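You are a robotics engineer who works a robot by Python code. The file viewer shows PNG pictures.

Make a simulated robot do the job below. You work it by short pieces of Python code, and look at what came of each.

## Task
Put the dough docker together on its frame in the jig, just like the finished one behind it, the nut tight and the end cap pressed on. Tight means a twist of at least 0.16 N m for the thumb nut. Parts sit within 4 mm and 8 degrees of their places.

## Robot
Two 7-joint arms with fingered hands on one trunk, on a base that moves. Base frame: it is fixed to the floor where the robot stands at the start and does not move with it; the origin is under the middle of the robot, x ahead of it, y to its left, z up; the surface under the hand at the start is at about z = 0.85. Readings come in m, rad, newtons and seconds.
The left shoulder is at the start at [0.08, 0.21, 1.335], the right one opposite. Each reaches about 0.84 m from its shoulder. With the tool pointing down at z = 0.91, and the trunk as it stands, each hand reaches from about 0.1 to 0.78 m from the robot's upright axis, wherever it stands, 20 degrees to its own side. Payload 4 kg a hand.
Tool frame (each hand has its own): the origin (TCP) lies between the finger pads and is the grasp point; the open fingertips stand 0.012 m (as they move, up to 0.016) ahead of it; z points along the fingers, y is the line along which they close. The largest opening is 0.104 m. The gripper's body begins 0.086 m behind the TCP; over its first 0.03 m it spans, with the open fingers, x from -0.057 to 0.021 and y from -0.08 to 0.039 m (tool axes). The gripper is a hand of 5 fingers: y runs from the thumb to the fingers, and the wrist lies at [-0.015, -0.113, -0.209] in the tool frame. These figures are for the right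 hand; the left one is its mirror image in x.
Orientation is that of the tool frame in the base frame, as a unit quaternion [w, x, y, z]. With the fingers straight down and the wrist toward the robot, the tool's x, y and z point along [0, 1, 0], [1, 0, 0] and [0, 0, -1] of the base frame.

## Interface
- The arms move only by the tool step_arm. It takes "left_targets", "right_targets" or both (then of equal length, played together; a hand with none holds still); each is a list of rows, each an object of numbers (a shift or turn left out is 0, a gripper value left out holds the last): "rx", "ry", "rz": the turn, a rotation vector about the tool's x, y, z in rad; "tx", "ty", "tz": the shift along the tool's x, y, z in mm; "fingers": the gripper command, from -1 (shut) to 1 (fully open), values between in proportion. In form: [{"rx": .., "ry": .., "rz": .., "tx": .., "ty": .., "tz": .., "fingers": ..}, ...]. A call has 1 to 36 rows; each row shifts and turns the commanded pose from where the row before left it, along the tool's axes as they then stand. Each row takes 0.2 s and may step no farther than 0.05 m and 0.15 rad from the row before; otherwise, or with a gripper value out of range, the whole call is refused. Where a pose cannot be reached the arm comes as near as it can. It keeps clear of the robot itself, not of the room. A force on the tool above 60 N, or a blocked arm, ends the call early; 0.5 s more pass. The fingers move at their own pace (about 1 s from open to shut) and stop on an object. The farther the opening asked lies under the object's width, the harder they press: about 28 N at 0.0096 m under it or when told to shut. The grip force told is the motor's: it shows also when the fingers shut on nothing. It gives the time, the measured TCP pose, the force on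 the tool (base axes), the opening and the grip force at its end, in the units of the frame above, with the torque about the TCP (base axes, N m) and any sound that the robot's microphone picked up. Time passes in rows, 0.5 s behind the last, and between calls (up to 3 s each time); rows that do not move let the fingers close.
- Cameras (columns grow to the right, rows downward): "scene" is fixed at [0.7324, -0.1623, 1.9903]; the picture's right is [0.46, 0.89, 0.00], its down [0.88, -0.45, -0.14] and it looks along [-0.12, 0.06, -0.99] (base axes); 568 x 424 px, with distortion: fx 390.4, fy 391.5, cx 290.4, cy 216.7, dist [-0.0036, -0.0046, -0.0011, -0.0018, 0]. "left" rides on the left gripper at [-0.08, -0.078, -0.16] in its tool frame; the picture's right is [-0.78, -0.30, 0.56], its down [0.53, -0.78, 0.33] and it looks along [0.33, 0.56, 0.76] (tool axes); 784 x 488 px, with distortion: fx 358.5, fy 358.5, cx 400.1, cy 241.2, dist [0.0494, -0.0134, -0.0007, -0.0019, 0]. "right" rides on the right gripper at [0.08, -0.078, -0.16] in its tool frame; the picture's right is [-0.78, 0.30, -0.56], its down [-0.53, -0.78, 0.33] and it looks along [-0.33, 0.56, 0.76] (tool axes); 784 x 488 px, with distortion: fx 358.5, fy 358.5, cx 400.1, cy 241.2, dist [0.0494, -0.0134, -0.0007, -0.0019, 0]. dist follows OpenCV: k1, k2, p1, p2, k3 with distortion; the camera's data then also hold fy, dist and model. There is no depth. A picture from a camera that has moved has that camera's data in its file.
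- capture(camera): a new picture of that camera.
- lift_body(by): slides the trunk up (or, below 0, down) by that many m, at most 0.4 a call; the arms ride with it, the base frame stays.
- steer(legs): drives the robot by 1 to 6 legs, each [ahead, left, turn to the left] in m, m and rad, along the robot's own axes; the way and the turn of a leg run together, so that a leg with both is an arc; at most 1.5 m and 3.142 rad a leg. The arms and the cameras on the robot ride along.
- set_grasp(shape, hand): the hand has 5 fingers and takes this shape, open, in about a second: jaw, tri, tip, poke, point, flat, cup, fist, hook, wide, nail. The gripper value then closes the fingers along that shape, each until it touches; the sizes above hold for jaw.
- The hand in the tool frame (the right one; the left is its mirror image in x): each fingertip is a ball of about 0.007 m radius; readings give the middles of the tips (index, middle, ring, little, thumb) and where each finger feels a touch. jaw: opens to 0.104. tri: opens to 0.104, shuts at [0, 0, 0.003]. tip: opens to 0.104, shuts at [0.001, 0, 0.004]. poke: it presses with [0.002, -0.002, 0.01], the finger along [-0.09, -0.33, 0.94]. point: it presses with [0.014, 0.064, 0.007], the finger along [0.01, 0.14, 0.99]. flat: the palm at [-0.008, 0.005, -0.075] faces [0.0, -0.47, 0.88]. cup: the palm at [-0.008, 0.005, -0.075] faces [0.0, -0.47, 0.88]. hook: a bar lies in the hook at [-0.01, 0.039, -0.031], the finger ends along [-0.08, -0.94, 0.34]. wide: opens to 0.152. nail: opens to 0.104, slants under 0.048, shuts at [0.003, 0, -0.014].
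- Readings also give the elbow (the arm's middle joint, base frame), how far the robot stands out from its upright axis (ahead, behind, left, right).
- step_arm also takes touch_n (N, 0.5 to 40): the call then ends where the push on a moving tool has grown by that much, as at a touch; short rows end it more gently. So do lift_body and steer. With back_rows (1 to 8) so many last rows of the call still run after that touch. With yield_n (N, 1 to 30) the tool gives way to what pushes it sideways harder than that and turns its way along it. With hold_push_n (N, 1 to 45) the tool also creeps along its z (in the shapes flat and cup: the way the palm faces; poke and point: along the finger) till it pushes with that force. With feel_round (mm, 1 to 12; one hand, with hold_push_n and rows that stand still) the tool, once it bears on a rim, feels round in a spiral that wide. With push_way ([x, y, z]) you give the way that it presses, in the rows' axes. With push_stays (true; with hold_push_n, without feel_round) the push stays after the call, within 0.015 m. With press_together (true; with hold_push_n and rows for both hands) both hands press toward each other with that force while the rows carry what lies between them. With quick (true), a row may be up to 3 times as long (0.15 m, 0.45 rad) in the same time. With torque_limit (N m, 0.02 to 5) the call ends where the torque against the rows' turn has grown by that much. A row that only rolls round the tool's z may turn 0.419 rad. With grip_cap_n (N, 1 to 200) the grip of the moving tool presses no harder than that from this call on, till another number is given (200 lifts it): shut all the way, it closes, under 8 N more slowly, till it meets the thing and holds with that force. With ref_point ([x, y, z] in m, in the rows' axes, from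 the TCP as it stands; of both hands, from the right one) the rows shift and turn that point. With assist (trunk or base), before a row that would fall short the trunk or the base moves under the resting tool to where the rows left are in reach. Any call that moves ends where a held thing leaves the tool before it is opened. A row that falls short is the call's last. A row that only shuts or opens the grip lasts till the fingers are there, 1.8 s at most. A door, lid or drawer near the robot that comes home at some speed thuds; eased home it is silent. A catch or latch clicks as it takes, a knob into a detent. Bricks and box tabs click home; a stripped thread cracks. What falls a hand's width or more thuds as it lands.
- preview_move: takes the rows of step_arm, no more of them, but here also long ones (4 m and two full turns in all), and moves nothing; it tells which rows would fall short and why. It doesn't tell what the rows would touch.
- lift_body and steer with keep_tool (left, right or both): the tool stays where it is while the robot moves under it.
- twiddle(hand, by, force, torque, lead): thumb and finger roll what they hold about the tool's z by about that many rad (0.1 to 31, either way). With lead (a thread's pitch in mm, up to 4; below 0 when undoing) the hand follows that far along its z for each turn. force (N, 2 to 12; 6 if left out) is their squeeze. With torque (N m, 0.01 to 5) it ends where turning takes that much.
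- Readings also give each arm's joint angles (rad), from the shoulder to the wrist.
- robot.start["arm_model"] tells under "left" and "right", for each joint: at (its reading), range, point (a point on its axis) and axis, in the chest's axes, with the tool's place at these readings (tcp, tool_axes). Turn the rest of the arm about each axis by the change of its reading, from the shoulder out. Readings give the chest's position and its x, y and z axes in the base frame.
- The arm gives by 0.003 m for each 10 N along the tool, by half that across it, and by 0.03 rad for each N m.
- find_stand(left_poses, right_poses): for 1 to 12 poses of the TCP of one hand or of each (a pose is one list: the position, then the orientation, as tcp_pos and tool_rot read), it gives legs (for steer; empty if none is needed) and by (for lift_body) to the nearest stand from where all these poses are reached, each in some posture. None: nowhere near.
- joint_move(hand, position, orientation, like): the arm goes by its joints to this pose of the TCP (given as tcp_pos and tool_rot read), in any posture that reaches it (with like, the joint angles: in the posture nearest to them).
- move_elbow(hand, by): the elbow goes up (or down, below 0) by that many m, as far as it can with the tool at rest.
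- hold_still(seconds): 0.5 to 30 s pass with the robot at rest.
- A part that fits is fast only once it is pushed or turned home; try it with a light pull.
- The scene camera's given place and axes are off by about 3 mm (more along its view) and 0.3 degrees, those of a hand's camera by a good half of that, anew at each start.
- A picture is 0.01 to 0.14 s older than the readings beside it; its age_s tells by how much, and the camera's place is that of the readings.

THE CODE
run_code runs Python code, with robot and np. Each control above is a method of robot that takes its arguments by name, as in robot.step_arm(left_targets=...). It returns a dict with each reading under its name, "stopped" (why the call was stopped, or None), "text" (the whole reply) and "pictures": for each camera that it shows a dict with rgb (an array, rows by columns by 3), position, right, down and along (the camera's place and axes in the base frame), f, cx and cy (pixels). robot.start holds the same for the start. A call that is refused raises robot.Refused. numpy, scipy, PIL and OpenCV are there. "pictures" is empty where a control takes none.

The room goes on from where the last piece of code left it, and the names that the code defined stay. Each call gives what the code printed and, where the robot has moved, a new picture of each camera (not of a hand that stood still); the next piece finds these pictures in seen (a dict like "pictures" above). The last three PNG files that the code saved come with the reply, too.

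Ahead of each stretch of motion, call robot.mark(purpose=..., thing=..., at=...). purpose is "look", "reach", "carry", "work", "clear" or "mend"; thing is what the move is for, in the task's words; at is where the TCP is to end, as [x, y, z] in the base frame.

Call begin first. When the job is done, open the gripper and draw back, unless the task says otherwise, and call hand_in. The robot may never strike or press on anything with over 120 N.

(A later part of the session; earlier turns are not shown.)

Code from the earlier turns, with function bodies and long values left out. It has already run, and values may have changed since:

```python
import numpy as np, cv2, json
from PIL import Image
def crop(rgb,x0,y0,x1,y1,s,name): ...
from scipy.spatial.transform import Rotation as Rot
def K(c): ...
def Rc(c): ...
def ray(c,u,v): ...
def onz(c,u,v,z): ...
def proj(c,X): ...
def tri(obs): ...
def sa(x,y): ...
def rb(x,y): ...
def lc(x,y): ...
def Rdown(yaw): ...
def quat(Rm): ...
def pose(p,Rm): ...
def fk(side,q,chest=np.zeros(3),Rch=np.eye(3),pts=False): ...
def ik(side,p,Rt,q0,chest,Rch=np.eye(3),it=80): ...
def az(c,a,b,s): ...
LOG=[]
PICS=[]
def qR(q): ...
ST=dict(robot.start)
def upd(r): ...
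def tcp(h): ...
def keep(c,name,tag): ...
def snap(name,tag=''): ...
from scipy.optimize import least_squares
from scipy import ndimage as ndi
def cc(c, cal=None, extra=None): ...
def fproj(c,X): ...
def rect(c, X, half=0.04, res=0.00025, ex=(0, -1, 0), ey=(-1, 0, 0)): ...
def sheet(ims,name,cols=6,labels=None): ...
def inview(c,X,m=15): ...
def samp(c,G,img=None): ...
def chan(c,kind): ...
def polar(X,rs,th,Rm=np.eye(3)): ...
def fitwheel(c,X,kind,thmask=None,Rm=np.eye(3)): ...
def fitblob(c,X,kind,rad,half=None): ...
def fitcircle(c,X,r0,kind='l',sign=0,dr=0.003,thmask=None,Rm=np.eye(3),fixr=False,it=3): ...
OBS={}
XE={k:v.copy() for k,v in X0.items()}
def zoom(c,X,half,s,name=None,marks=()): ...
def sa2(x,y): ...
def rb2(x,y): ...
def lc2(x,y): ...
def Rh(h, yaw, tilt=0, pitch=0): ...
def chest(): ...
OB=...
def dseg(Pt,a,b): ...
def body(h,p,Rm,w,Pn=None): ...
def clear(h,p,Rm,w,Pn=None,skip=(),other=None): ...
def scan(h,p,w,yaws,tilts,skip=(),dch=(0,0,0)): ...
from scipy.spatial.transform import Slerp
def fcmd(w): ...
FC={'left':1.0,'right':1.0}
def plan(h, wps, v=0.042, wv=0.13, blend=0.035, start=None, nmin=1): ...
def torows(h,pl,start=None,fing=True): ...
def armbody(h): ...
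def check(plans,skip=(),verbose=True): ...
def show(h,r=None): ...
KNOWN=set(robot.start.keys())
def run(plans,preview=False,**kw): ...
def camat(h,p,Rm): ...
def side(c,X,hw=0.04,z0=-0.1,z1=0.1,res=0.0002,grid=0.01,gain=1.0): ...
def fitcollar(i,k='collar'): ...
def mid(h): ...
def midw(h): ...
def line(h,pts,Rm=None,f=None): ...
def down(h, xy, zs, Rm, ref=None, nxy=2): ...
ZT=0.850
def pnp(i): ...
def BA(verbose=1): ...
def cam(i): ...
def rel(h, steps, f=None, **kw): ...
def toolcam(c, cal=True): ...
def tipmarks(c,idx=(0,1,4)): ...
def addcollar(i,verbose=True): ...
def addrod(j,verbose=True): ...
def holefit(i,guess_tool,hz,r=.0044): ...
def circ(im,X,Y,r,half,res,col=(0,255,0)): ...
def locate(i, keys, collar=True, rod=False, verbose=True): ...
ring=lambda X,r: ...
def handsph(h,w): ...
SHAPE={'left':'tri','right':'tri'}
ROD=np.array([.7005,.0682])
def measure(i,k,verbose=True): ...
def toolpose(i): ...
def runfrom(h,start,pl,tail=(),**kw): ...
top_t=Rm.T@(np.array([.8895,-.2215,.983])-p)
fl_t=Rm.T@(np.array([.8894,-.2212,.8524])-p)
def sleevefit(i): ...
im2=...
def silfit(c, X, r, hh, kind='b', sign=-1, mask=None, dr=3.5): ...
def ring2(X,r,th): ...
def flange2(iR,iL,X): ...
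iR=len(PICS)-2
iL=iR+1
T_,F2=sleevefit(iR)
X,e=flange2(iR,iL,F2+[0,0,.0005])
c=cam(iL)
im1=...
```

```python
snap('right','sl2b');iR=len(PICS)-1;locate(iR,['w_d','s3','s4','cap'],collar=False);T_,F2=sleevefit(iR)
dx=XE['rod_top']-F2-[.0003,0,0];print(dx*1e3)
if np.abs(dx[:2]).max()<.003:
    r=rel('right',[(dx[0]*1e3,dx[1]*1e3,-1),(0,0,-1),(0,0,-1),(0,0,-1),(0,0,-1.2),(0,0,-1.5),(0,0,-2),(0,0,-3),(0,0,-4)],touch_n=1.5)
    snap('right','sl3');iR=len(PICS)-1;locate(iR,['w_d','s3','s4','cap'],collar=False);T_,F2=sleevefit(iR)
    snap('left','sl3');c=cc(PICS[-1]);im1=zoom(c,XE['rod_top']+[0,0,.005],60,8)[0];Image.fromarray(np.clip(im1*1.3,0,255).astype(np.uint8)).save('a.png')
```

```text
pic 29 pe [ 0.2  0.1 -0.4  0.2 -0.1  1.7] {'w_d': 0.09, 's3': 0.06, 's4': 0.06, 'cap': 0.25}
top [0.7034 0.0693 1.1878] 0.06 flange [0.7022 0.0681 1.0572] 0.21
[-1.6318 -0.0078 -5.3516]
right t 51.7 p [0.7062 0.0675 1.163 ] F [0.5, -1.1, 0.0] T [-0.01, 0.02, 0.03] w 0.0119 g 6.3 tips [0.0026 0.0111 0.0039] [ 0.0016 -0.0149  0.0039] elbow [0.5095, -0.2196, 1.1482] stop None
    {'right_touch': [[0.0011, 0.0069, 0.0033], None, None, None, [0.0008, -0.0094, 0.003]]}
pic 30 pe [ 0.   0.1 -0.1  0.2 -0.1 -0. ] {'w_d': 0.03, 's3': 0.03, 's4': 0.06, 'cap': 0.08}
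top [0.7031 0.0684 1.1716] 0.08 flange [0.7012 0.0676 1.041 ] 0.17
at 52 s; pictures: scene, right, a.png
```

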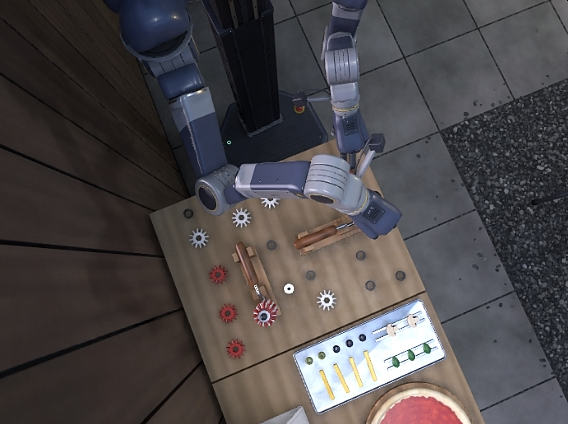

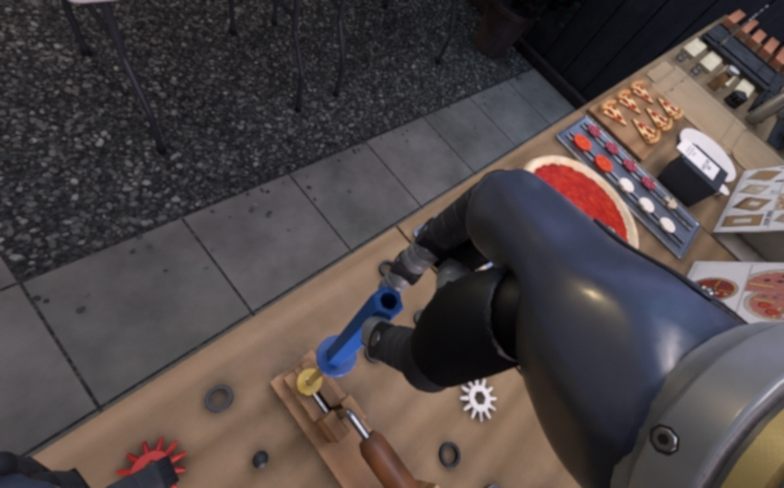

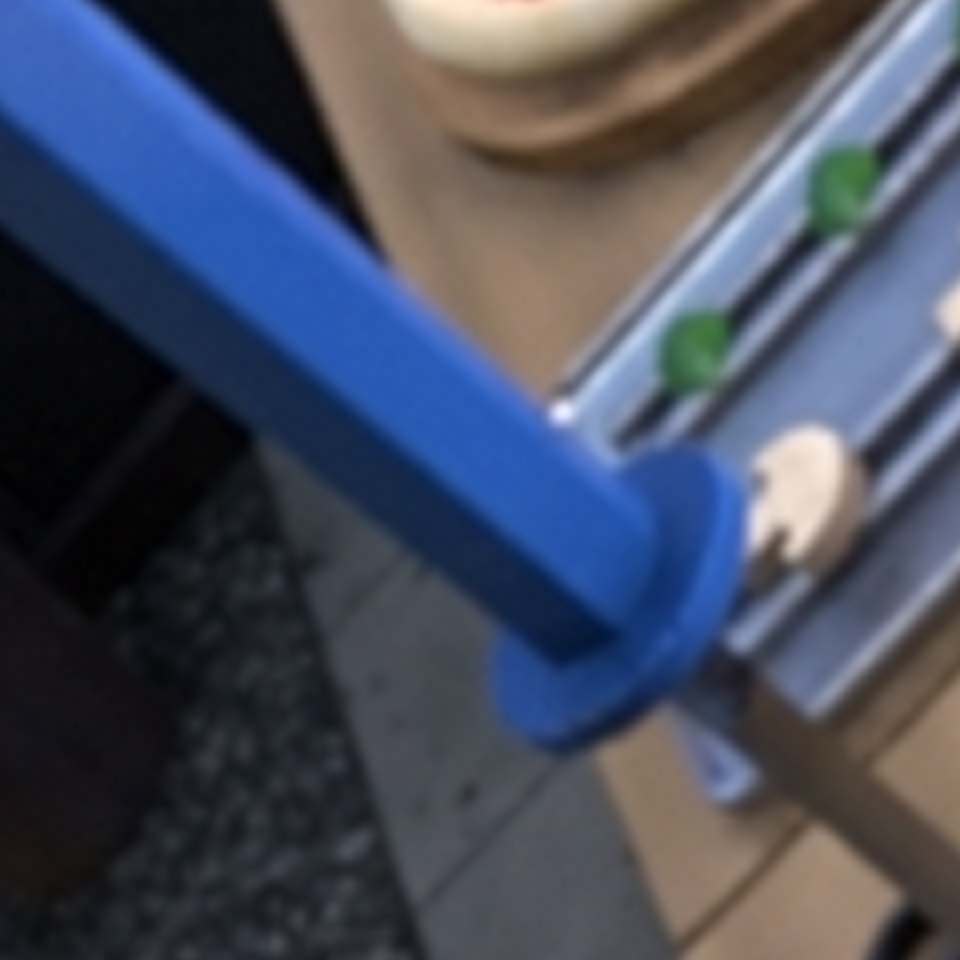

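```python
r=rel('right',[(-1.2,-.1,-5),(-1.0,-.1,-10)]+[(0,.05,-15)]*8+[(0,0,-7),(0,0,-3),(0,0,-2)]+[(0,0,-1.2)]*5,touch_n=2.5)
snap('right','sl4');iR=len(PICS)-1;locate(iR,['w_d','s3','s4','cap','s7'],collar=False);T_,F2=sleevefit(iR)
snap('left','sl4');iL=len(PICS)-1;c=cam(28);c=dict(c,rgb=PICS[iL]['rgb']);Image.fromarray(side(c,np.r_[ROD,.97],.04,-.11,.11,.0002,.01,1.4)).save('a.png')
```

```text
right t 59.0 p [0.7039 0.0672 1.0156] F [-0.7, 0.7, 0.5] T [-0.02, -0.03, 0.0] w 0.012 g 5.8 tips [0.0026 0.0111 0.0039] [ 0.0016 -0.0149  0.0039] elbow [0.4422, -0.2338, 1.0691] stop stopped in row 17 (right hand): the force on the tool changed by as much as was asked; the commanded pose now lies on the row's line, as far along as the tool got
    {'right_touch': [[0.0017, 0.0068, 0.0038], None, None, None, [0.0004, -0.0093, 0.0027]]}
pic 32 pe [-0.4 -0.  -0.4 -0.1  0.2 -1.1] {'w_d': 8.45, 's3': 0.4, 's4': 0.26, 'cap': 0.45, 's7': 4.6}
top [0.7018 0.0702 1.024 ] 0.12 flange [0.6998 0.069  0.8934] 0.22
at 59 s; pictures: scene, right, a.png
```

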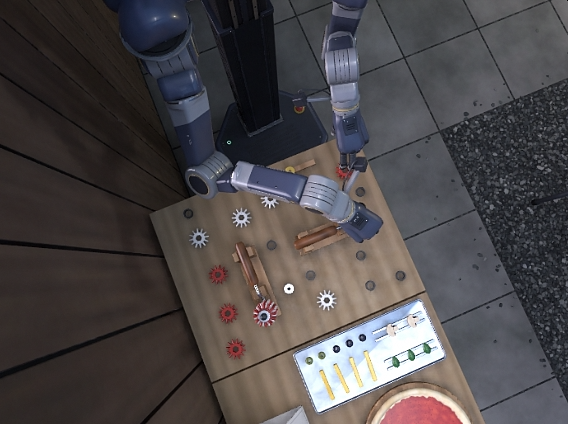

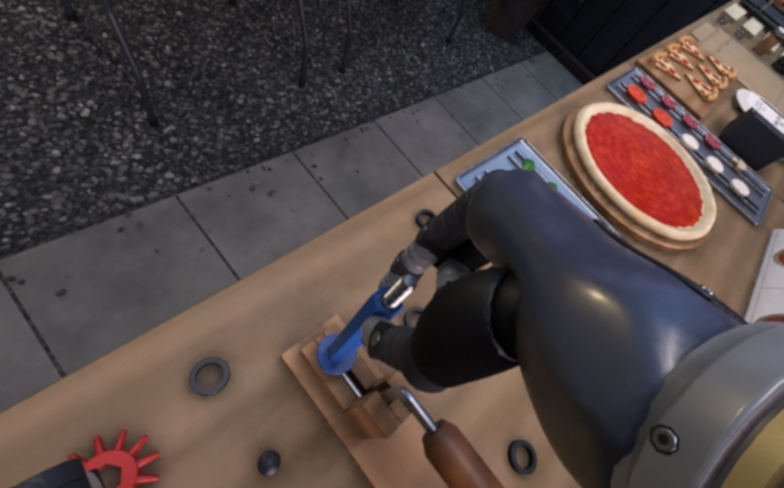

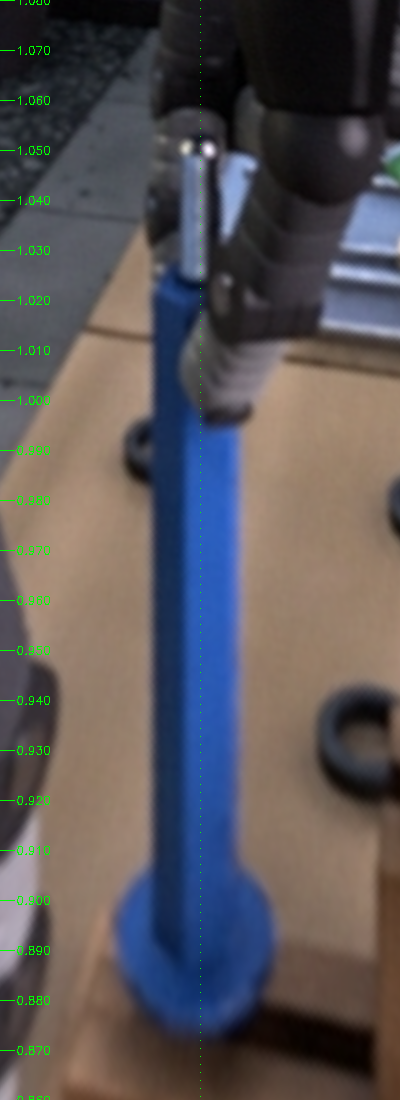

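```python
def hexphase(c,X,kind,Rm=np.eye(3),rs=np.arange(.0078,.0102,.0004),sign=-1):
    # azimuth of the corners of a hexagonal hole (darker than the part), mod 60
    th=np.radians(np.arange(0,360,2.));I=samp(c,polar(X,rs,th,Rm),chan(c,kind));I=I-I.mean()
    h=(sign*I*np.exp(6j*th)).mean();return np.degrees(np.angle(h))/6%60,abs(h)
WH={}
for k in['w_a','w_b','w_c','w_d','r_a','r_b','r_c','r_d']:
    out=[]
    for (j,kk) in list(OBS):
        if kk==k and PICS[j]['name']!='scene':
            c=cam(j);Y,a,q=fitwheel(c,XE[k],k[0]);hp,hq=hexphase(c,XE[k]+[0,0,.004],k[0]);out.append((j,round(a,1),round(q),round(hp,1),round(hq,1)))
    print(k,XE[k],[tuple(float(v) for v in o) for o in out[:7]])
pW=np.array([.55,.23,1.03])
for yw in(-25,-40):
    cw=camat('left',pW,Rh('left',yw));print(yw,cw['position'],fproj(cw,[XE['rod_top'],XE['collar']]).round())
```

```text
w_a [ 0.524  -0.123   0.8552] [(1.0, 29.4, 35.0, 29.8, 7.2), (7.0, 29.3, 31.0, 29.6, 7.4), (8.0, 29.4, 30.0, 29.5, 6.7), (9.0, 29.5, 31.0, 30.2, 7.6), (11.0, 29.4, 30.0, 30.4, 7.4), (10.0, 29.4, 30.0, 29.7, 7.3), (12.0, 29.4, 34.0, 29.1, 9.0)]
w_b [ 0.5362 -0.2243  0.8553] [(1.0, 3.7, 31.0, 3.5, 6.7), (4.0, 3.8, 34.0, 3.5, 9.2), (7.0, 3.9, 25.0, 4.5, 4.0), (8.0, 3.8, 26.0, 3.7, 4.7), (9.0, 3.9, 26.0, 4.2, 4.9), (11.0, 3.9, 25.0, 4.6, 4.4), (10.0, 3.9, 25.0, 5.1, 4.5)]
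w_c [ 0.5339 -0.3611  0.8553] [(1.0, 15.2, 23.0, 15.3, 4.7)]
w_d [ 0.8608 -0.1109  0.8553] [(1.0, 14.5, 23.0, 16.3, 3.9), (2.0, 14.7, 27.0, 14.9, 4.7), (3.0, 14.7, 33.0, 14.4, 8.2), (4.0, 14.7, 30.0, 14.1, 5.7), (16.0, 14.7, 31.0, 15.4, 7.1), (17.0, 14.7, 35.0, 14.5, 7.1), (18.0, 14.7, 36.0, 13.8, 8.7)]
r_a [0.5493 0.1125 0.8553] [(2.0, 13.2, 15.0, 58.8, 1.0), (22.0, 13.2, 18.0, 56.0, 1.3), (26.0, 13.3, 17.0, 56.4, 1.0), (28.0, 13.2, 16.0, 54.8, 1.3)]
r_b [ 0.6543 -0.356   0.8553] [(1.0, 25.4, 8.0, 12.6, 0.5), (4.0, 25.4, 12.0, 11.2, 1.4), (8.0, 24.8, 4.0, 9.4, 0.9)]
r_c [ 0.7647 -0.3782  0.8553] [(1.0, 27.2, 5.0, 40.6, 0.4), (4.0, 27.1, 9.0, 40.1, 0.6)]
r_d [ 0.8633 -0.4015  0.8553] [(1.0, 25.8, 3.0, 38.9, 0.2), (4.0, 25.8, 6.0, 38.0, 0.4)]
-25 [0.4458 0.1888 1.1903] [[393.  -3.]
 [480. 130.]]
-40 [0.4387 0.2172 1.1903] [[334.  44.]
 [434. 154.]]
at 59 s; pictures: none, as the robot has not moved
```

```python
HEX={'w_a':29.4,'w_b':3.8,'w_c':15.2,'w_d':14.7,'r_a':58.2,'r_b':10.4,'r_c':42.1,'r_d':40.8}
SPK={k:(v if k[0]=='w' else v+15)%30 for k,v in HEX.items()}
OB.pop('sleeve');OB['core']=(np.r_[ROD,.89],np.r_[ROD,1.015],.009)
def leave(h,opening,wps,nopen=2,**kw):
    p0,R0_=tcp(h);f0=FC[h];f=fcmd(opening);FC[h]=f
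    pl=[(p0,R0_,f)]*nopen+plan(h,wps,**kw);FC[h]=f0;return pl
pR,RR=tcp('right');k='w_a';yaw=SPK[k]-30+7.2;RP=Rh('right',yaw);cen=np.array([.0036,0,.004])
pre=np.r_[XE[k][:2],.895]-RP@cen
plR=leave('right',.04,[(pR+[0,0,.085],RR,None),((.61,-.04,1.10),Rh('right',15,7),.07),(pre+[0.01,0.01,.07],RP,.085),(pre,RP,None)],nopen=3,blend=.025)
plL=plan('left',[(pW,Rh('left',-40),.042)],v=.03)
pl={'left':plL,'right':plR};check(pl,skip=('rod','core'));check({'right':plR[5:]})
robot.mark(purpose='clear',thing='blue core sleeve',at=[float(x) for x in pR+[0,0,.085]])
r=run({'left':plL[:3],'right':plR[:3]}) if False else None
robot.mark(purpose='reach',thing='first white wheel',at=[float(pre[0]),float(pre[1]),.861])
r=run(pl)
r=upd(robot.set_grasp(shape='tri',hand='right'));FC['right']=1;SHAPE['right']='tri'
snap('right','pre');iR=len(PICS)-1;snap('left','core');iL=len(PICS)-1;print(iR,iL,ST['right_fingertips'])
```

```text
clearance {'left': (np.float64(0.086), 'other cam', 'hand', 0), 'right': (np.float64(0.056), 'bend', 'tip', 0)} ik 0.0001 rows 16
clearance {'right': (np.float64(0.022), 'other cam', 'cam', 6)} ik 0.0001 rows 11
left t 64.1 p [0.5498 0.2295 1.0322] F [0.5, 0.2, -0.3] T [0.0, -0.03, 0.05] w 0.0414 g 0.0 tips [-0.0092  0.0273  0.0044] [ 0.0003 -0.029   0.0037] elbow [0.3073, 0.2452, 0.9977] stop None
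   off [-0.2 -0.5  2.2] mm [-0.06 -0.15  0.05] deg
right t 64.1 p [ 0.5252 -0.1261  0.8984] F [-0.5, 0.9, -0.4] T [-0.01, 0.01, 0.02] w 0.0845 g 0.0 tips [-0.0001  0.049   0.0042] [ 0.0002 -0.0501  0.002 ] elbow [0.1246, -0.1121, 1.029] stop None
   off [ 0.8  0.5 -0.6] mm [0.16 0.01 0.05] deg
    {"left joints allow a turn about the tool's z of": [0.0, -1.396], "right joints allow a turn about the tool's z of": [0.0, -4.363]}
34 35 [[0.0074, 0.0598, 0.0022], [-0.0093, 0.0533, 0.0036], [-0.0247, -0.0067, -0.0549], [-0.037, -0.0079, -0.0619], [0.0004, -0.0584, 0.0019]]
at 65 s; pictures: scene, right, left
```

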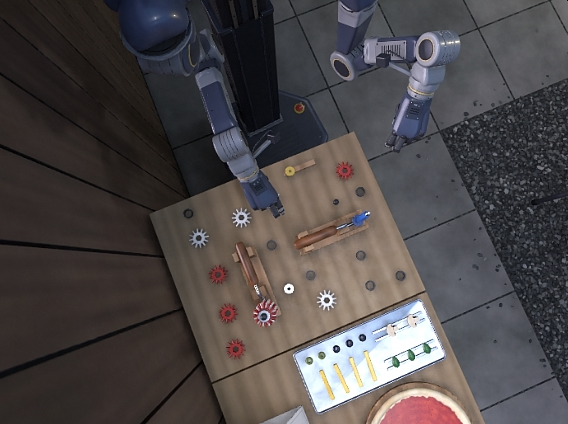

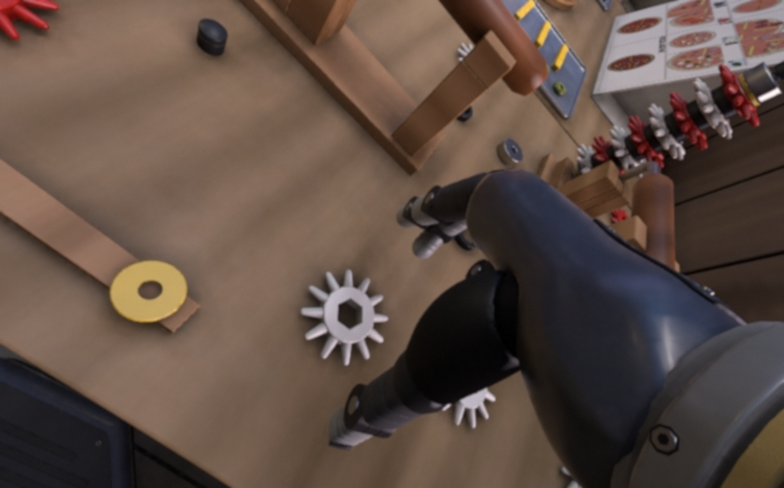

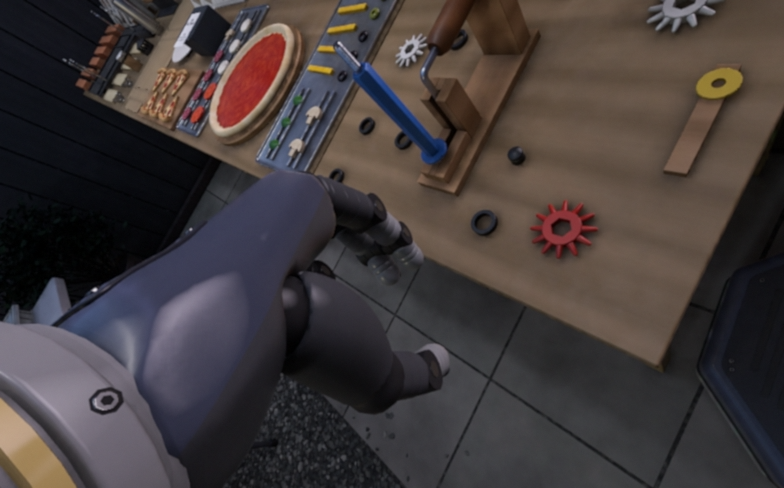

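```python
def descend(h,i,X,Rm,cen,opening,back=0,touch=1.5):
    st=toolpose(i);m0=st[0]+st[1]@cen;zc=ZT+.0072+.0044-cen[2]
    zs=list(np.arange(m0[2]-.005,zc+.0065,-.005))+[zc+.004,zc+.002,zc+.0008]+list(zc-np.arange(.0002,.0045,.001))
    sl=Slerp([0,1],Rot.from_matrix([st[1],Rm]));pl=[]
    for k,z in enumerate(zs):
        a=min(1,(k+1)/3);R_=sl(a).as_matrix();pl.append((np.r_[m0[:2]*(1-a)+np.array(X[:2])*a,z]-R_@cen,R_,fcmd(opening)))
    kw=dict(back_rows=1) if back else {}
    return runfrom(h,st,pl,tail=[dict(tz=-back)] if back else [],touch_n=touch,**kw)
def view(i,name='a.png',half=85,s=6,marks=(),idx=(0,1,4),ctr=(0,0,.003)):
    t=toolcam(PICS[i]);im=np.clip(zoom(t,np.array(ctr),half,s,marks=(tipmarks(t,idx) if idx else [])+list(marks))[0]*1.25,0,255).astype(np.uint8)
    if name:Image.fromarray(im).save(name)
    return im
locate(34,['w_a','wash1','cap','nut'],collar=False)
locate(35,['r_a','s4','cap','wash1','s6','w_d'],collar=False,rod=True)
r=descend('right',34,XE['w_a'],RP,cen,.076)
snap('right','at');i=len(PICS)-1;locate(i,['w_a','wash1','nut'],collar=False);p,Rm=toolpose(i);print('wheel in tool',Rm.T@(XE['w_a']-p)*1e3,ST['right_fingertips']);view(i,half=100,s=5)
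```

```text
pic 34 pe [-1.   0.9 -0.5 -0.6 -4.8  1. ] {'w_a': 0.26, 'wash1': 0.07, 'cap': 0.09, 'nut': 0.77}
pic 35 pe [ 0.  -0.2 -0.2 -2.5 -2.6  1.6] {'r_a': 0.44, 's4': 0.26, 'cap': 0.24, 'wash1': 0.37, 's6': 0.14, 'w_d': 0.12, 'rod_top': 2.6}
right t 68.3 p [ 0.5252 -0.1262  0.8622] F [-0.8, -0.5, 3.3] T [-0.03, -0.12, -0.02] w 0.0776 g 0.1 tips [0.0079 0.0456 0.0037] [-0.0004 -0.0456  0.0027] elbow [0.1188, -0.1124, 1.0337] stop stopped in row 13 (right hand): the force on the tool changed by as much as was asked; the commanded pose now lies on the row's line, as far along as the tool got
    {'right_touch': [None, [-0.0114, 0.0448, 0.0124], None, None, None]}
pic 36 pe [-0.3  1.4 -0.2 -1.3 -3.2  0. ] {'w_a': 0.49, 'wash1': 0.07, 'nut': 0.18}
wheel in tool [ 3.4597 -0.2793  6.9845] [[0.0079, 0.0456, 0.0037], [-0.0078, 0.0457, 0.0047], [-0.0247, -0.0067, -0.0549], [-0.0361, -0.008, -0.0625], [-0.0004, -0.0456, 0.0027]]
at 68 s; pictures: scene, right, a.png
```

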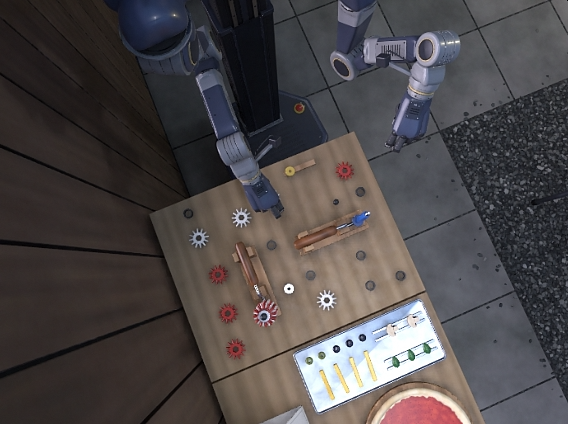

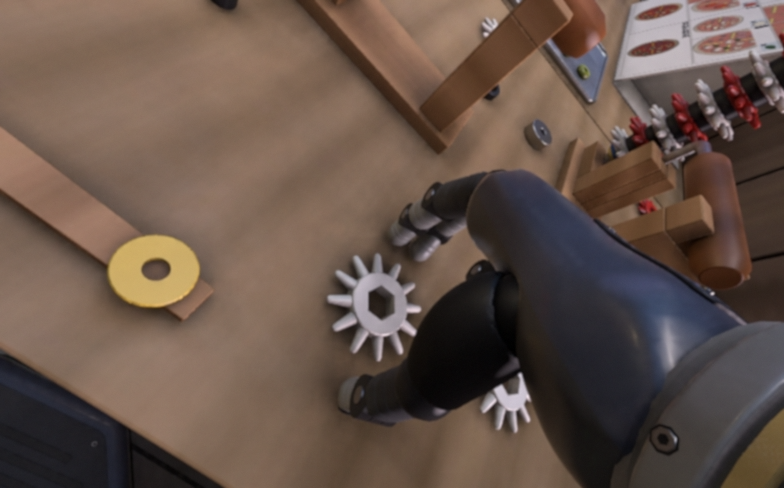

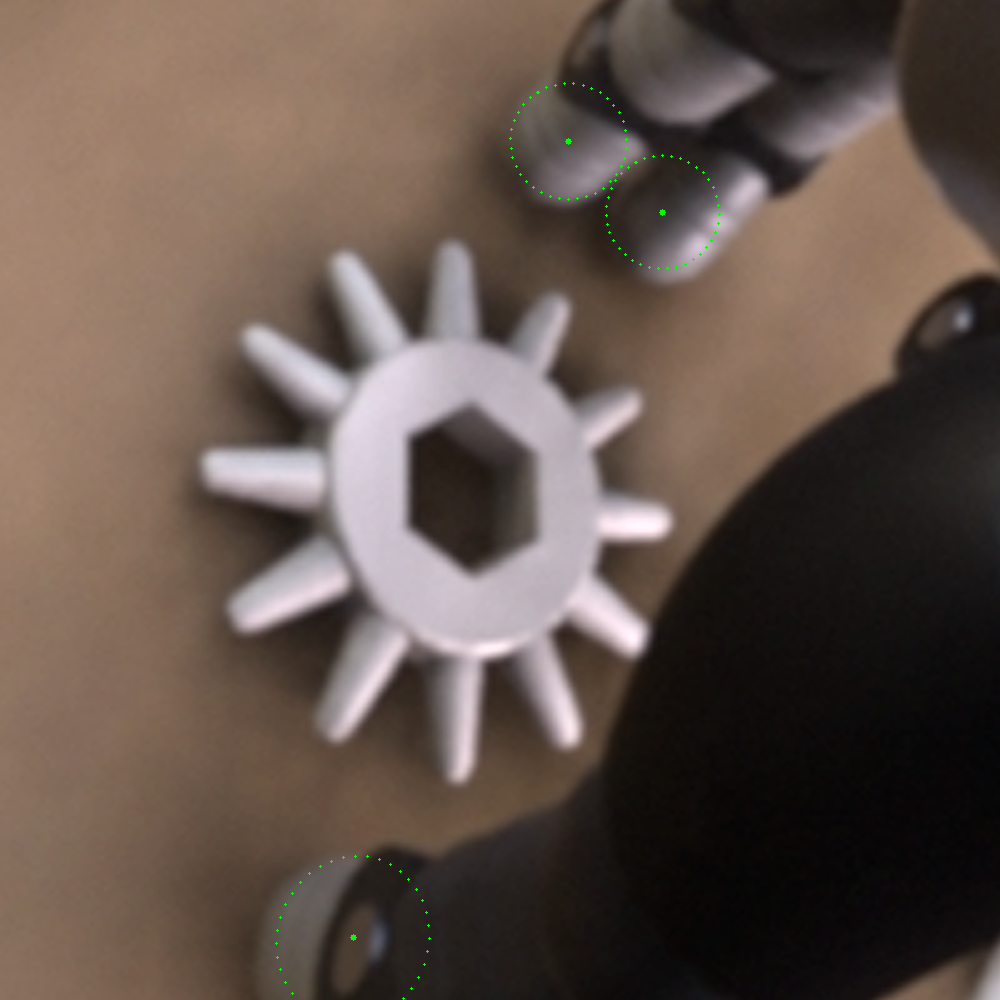

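```python
def raw(h,rows,**kw):
    r=robot.step_arm(**{h+'_targets':rows},**kw);upd(r);LOG.append(r);show(h)
    for w in rows:
        if 'fingers' in w:FC[h]=w['fingers']
    ex={k:v for k,v in r.items() if k not in KNOWN and 'joints allow' not in k and not k.startswith('stopped') and 'mean force' not in k}
    if ex:print('   ',ex)
    return r
r=raw('right',[dict(rx=-.022,tz=.8),dict(fingers=-1),{},{}],grip_cap_n=5,hold_push_n=3);print(ST['right_fingertips'])
snap('right','grip');i=len(PICS)-1;view(i,half=100,s=5)
```

```text
right t 70.0 p [ 0.5239 -0.1262  0.8624] F [-1.3, -0.3, 4.0] T [-0.02, 0.14, 0.04] w 0.0451 g 0.1 tips [0.0075 0.025  0.0042] [ 0.0001 -0.0372  0.003 ] elbow [0.1128, -0.1114, 1.0358] stop None
    {'right_touch': [None, [-0.0131, 0.0215, 0.0115], None, None, [0.0038, -0.0409, 0.0109]]}
[[0.0075, 0.025, 0.0042], [-0.0089, 0.0235, 0.0039], [-0.0247, -0.0067, -0.0549], [-0.0361, -0.008, -0.0625], [0.0001, -0.0372, 0.003]]
at 70 s; pictures: scene, right, a.png
```

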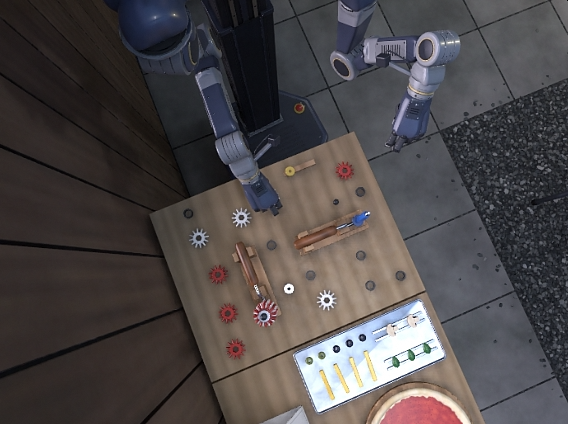

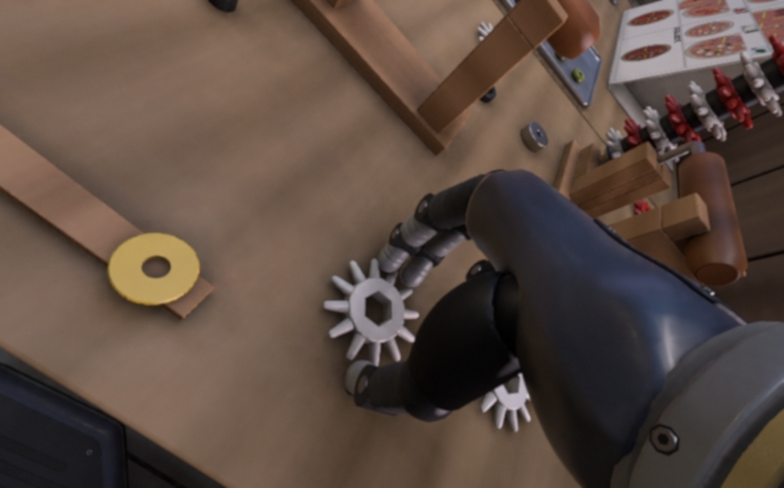

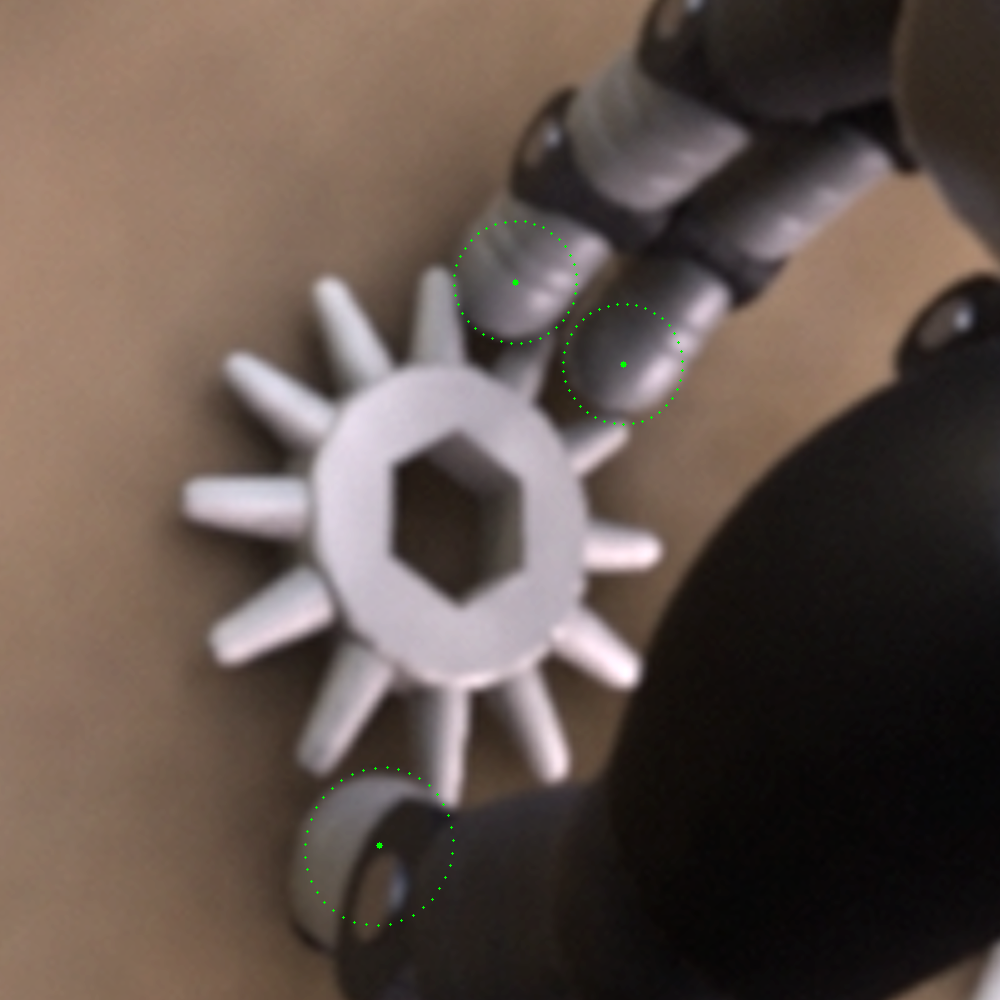

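```python
r=raw('right',[{},{},{}]);print(ST['right_fingertips'])
snap('right','grip');i=len(PICS)-1;view(i,half=100,s=5)
```

```text
right t 71.1 p [ 0.5254 -0.1272  0.8625] F [1.4, -0.7, 4.7] T [0.0, -0.03, -0.01] w 0.0364 g 0.0 tips [0.0099 0.0133 0.005 ] [-0.001  -0.0391  0.0025] elbow [0.1128, -0.1114, 1.0358] stop None
    {'right_touch': [[0.0086, 0.0126, 0.0077], None, None, None, [-0.0004, -0.0371, 0.0068]]}
[[0.0099, 0.0133, 0.005], [-0.0094, 0.0219, 0.0039], [-0.0247, -0.0067, -0.0549], [-0.0361, -0.008, -0.0625], [-0.001, -0.0391, 0.0025]]
at 71 s; pictures: scene, right, a.png
```

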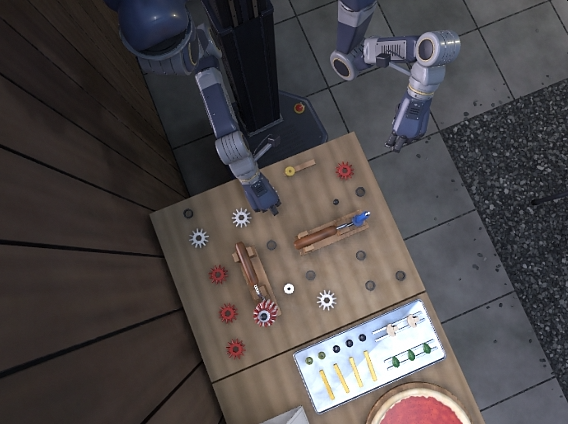

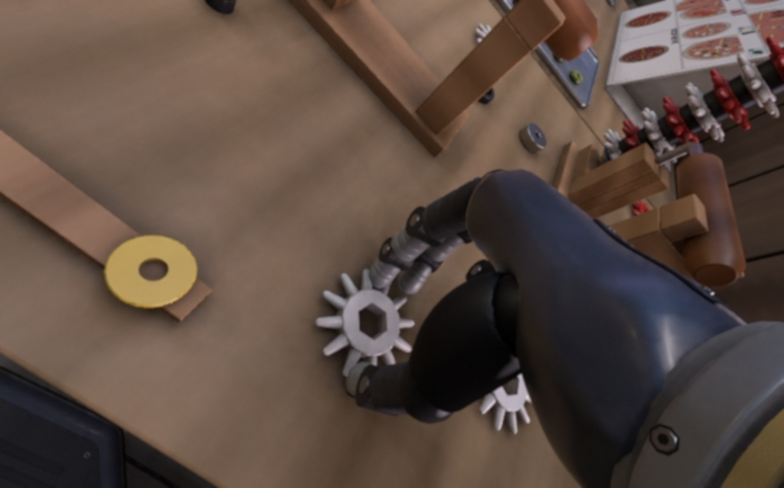

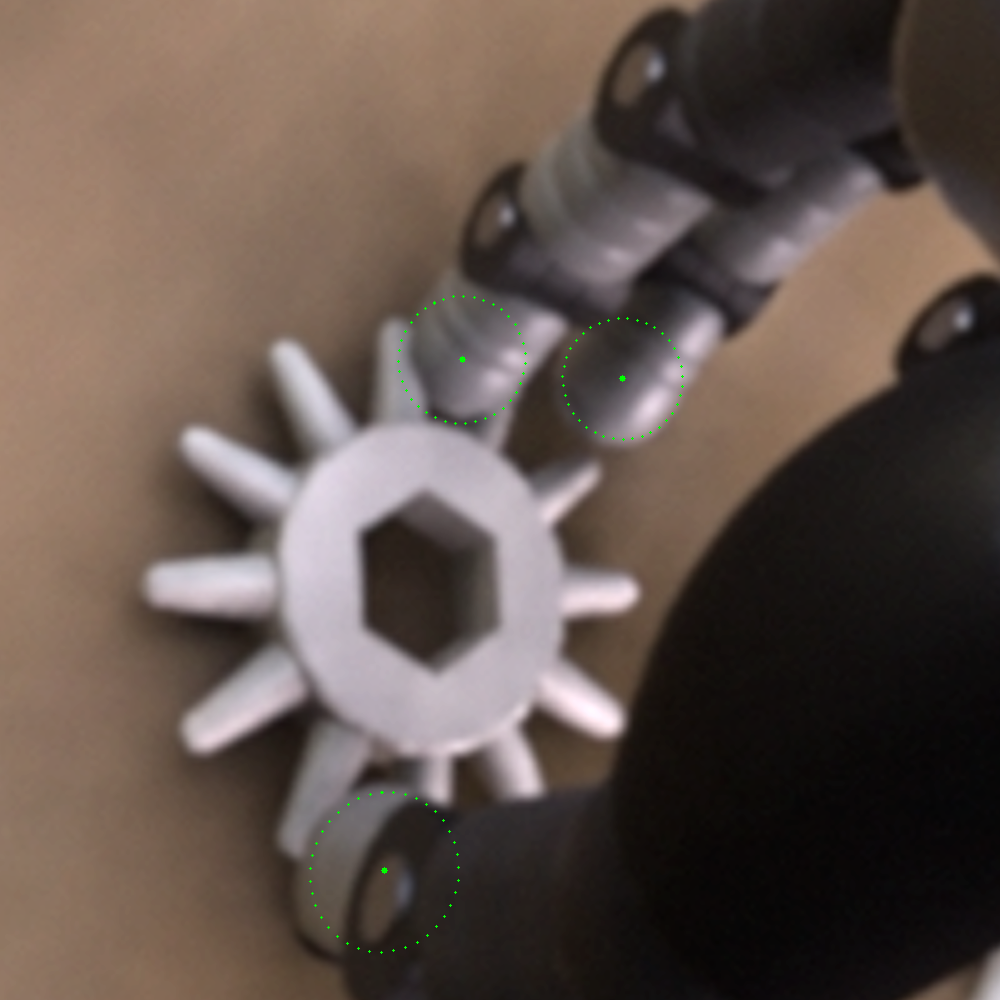

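```python
r=raw('right',[dict(tz=-1.5),{},{}]);print(ST['right_fingertips'])
snap('right','grip');i=len(PICS)-1;view(i,half=100,s=5)
```

```text
right t 72.2 p [ 0.5261 -0.126   0.8646] F [0.5, -1.1, 5.5] T [0.0, 0.07, -0.04] w 0.0261 g 4.8 tips [0.0092 0.0087 0.0049] [-0.0013 -0.0334  0.0032] elbow [0.1117, -0.1114, 1.0348] stop None
    {'right_touch': [[0.0103, 0.0063, 0.0087], [-0.0089, 0.013, 0.0107], None, None, [-0.0003, -0.0312, 0.0073]]}
[[0.0092, 0.0087, 0.0049], [-0.0092, 0.0158, 0.0037], [-0.0247, -0.0066, -0.062], [-0.036, -0.0072, -0.0667], [-0.0013, -0.0334, 0.0032]]
at 72 s; pictures: scene, right, a.png
```

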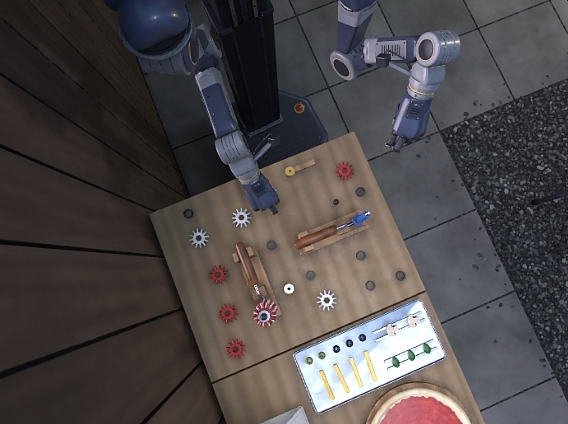

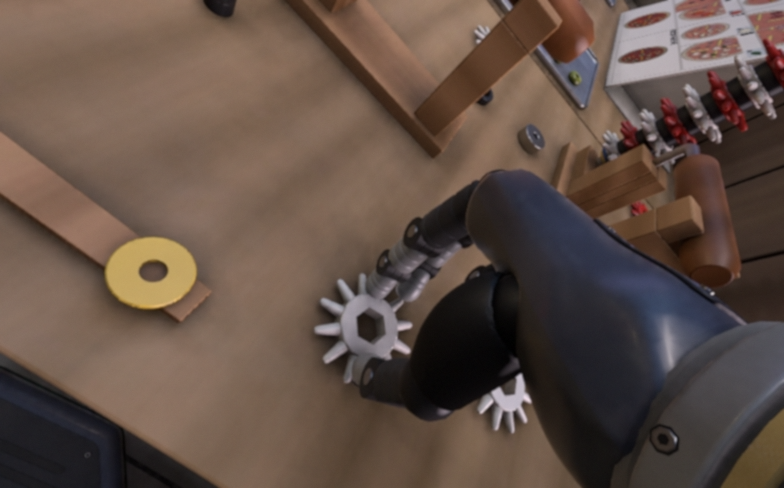

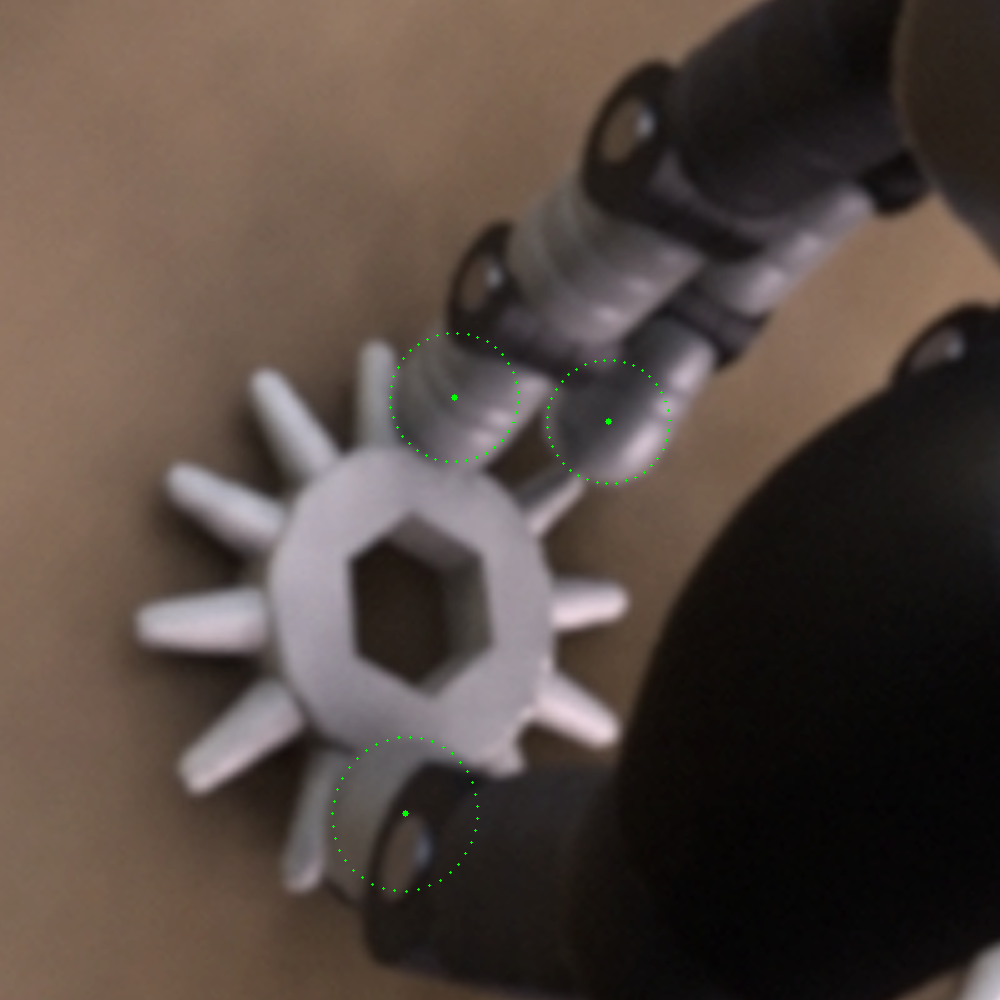

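```python
robot.mark(purpose='carry',thing='first white wheel',at=[.70,.068,1.0])
r=rel('right',[(0,0,3),(0,0,4),(0,0,5)]);print(ST['right_fingertips'])
snap('right','lift');i=len(PICS)-1;view(i,half=100,s=5)
```

```text
right t 73.3 p [ 0.5244 -0.1271  0.875 ] F [0.5, -1.0, 0.3] T [-0.02, -0.01, 0.0] w 0.025 g 5.5 tips [0.0098 0.0077 0.0051] [-0.0013 -0.0334  0.0032] elbow [0.1191, -0.1108, 1.0369] stop None
    {'right_touch': [[0.0099, 0.0076, 0.0097], [-0.009, 0.0129, 0.0095], None, None, [-0.001, -0.0321, 0.0071]]}
[[0.0098, 0.0077, 0.0051], [-0.0092, 0.0158, 0.0037], [-0.0252, -0.0054, -0.0644], [-0.0361, -0.0067, -0.0687], [-0.0013, -0.0334, 0.0032]]
at 73 s; pictures: scene, right, a.png
```

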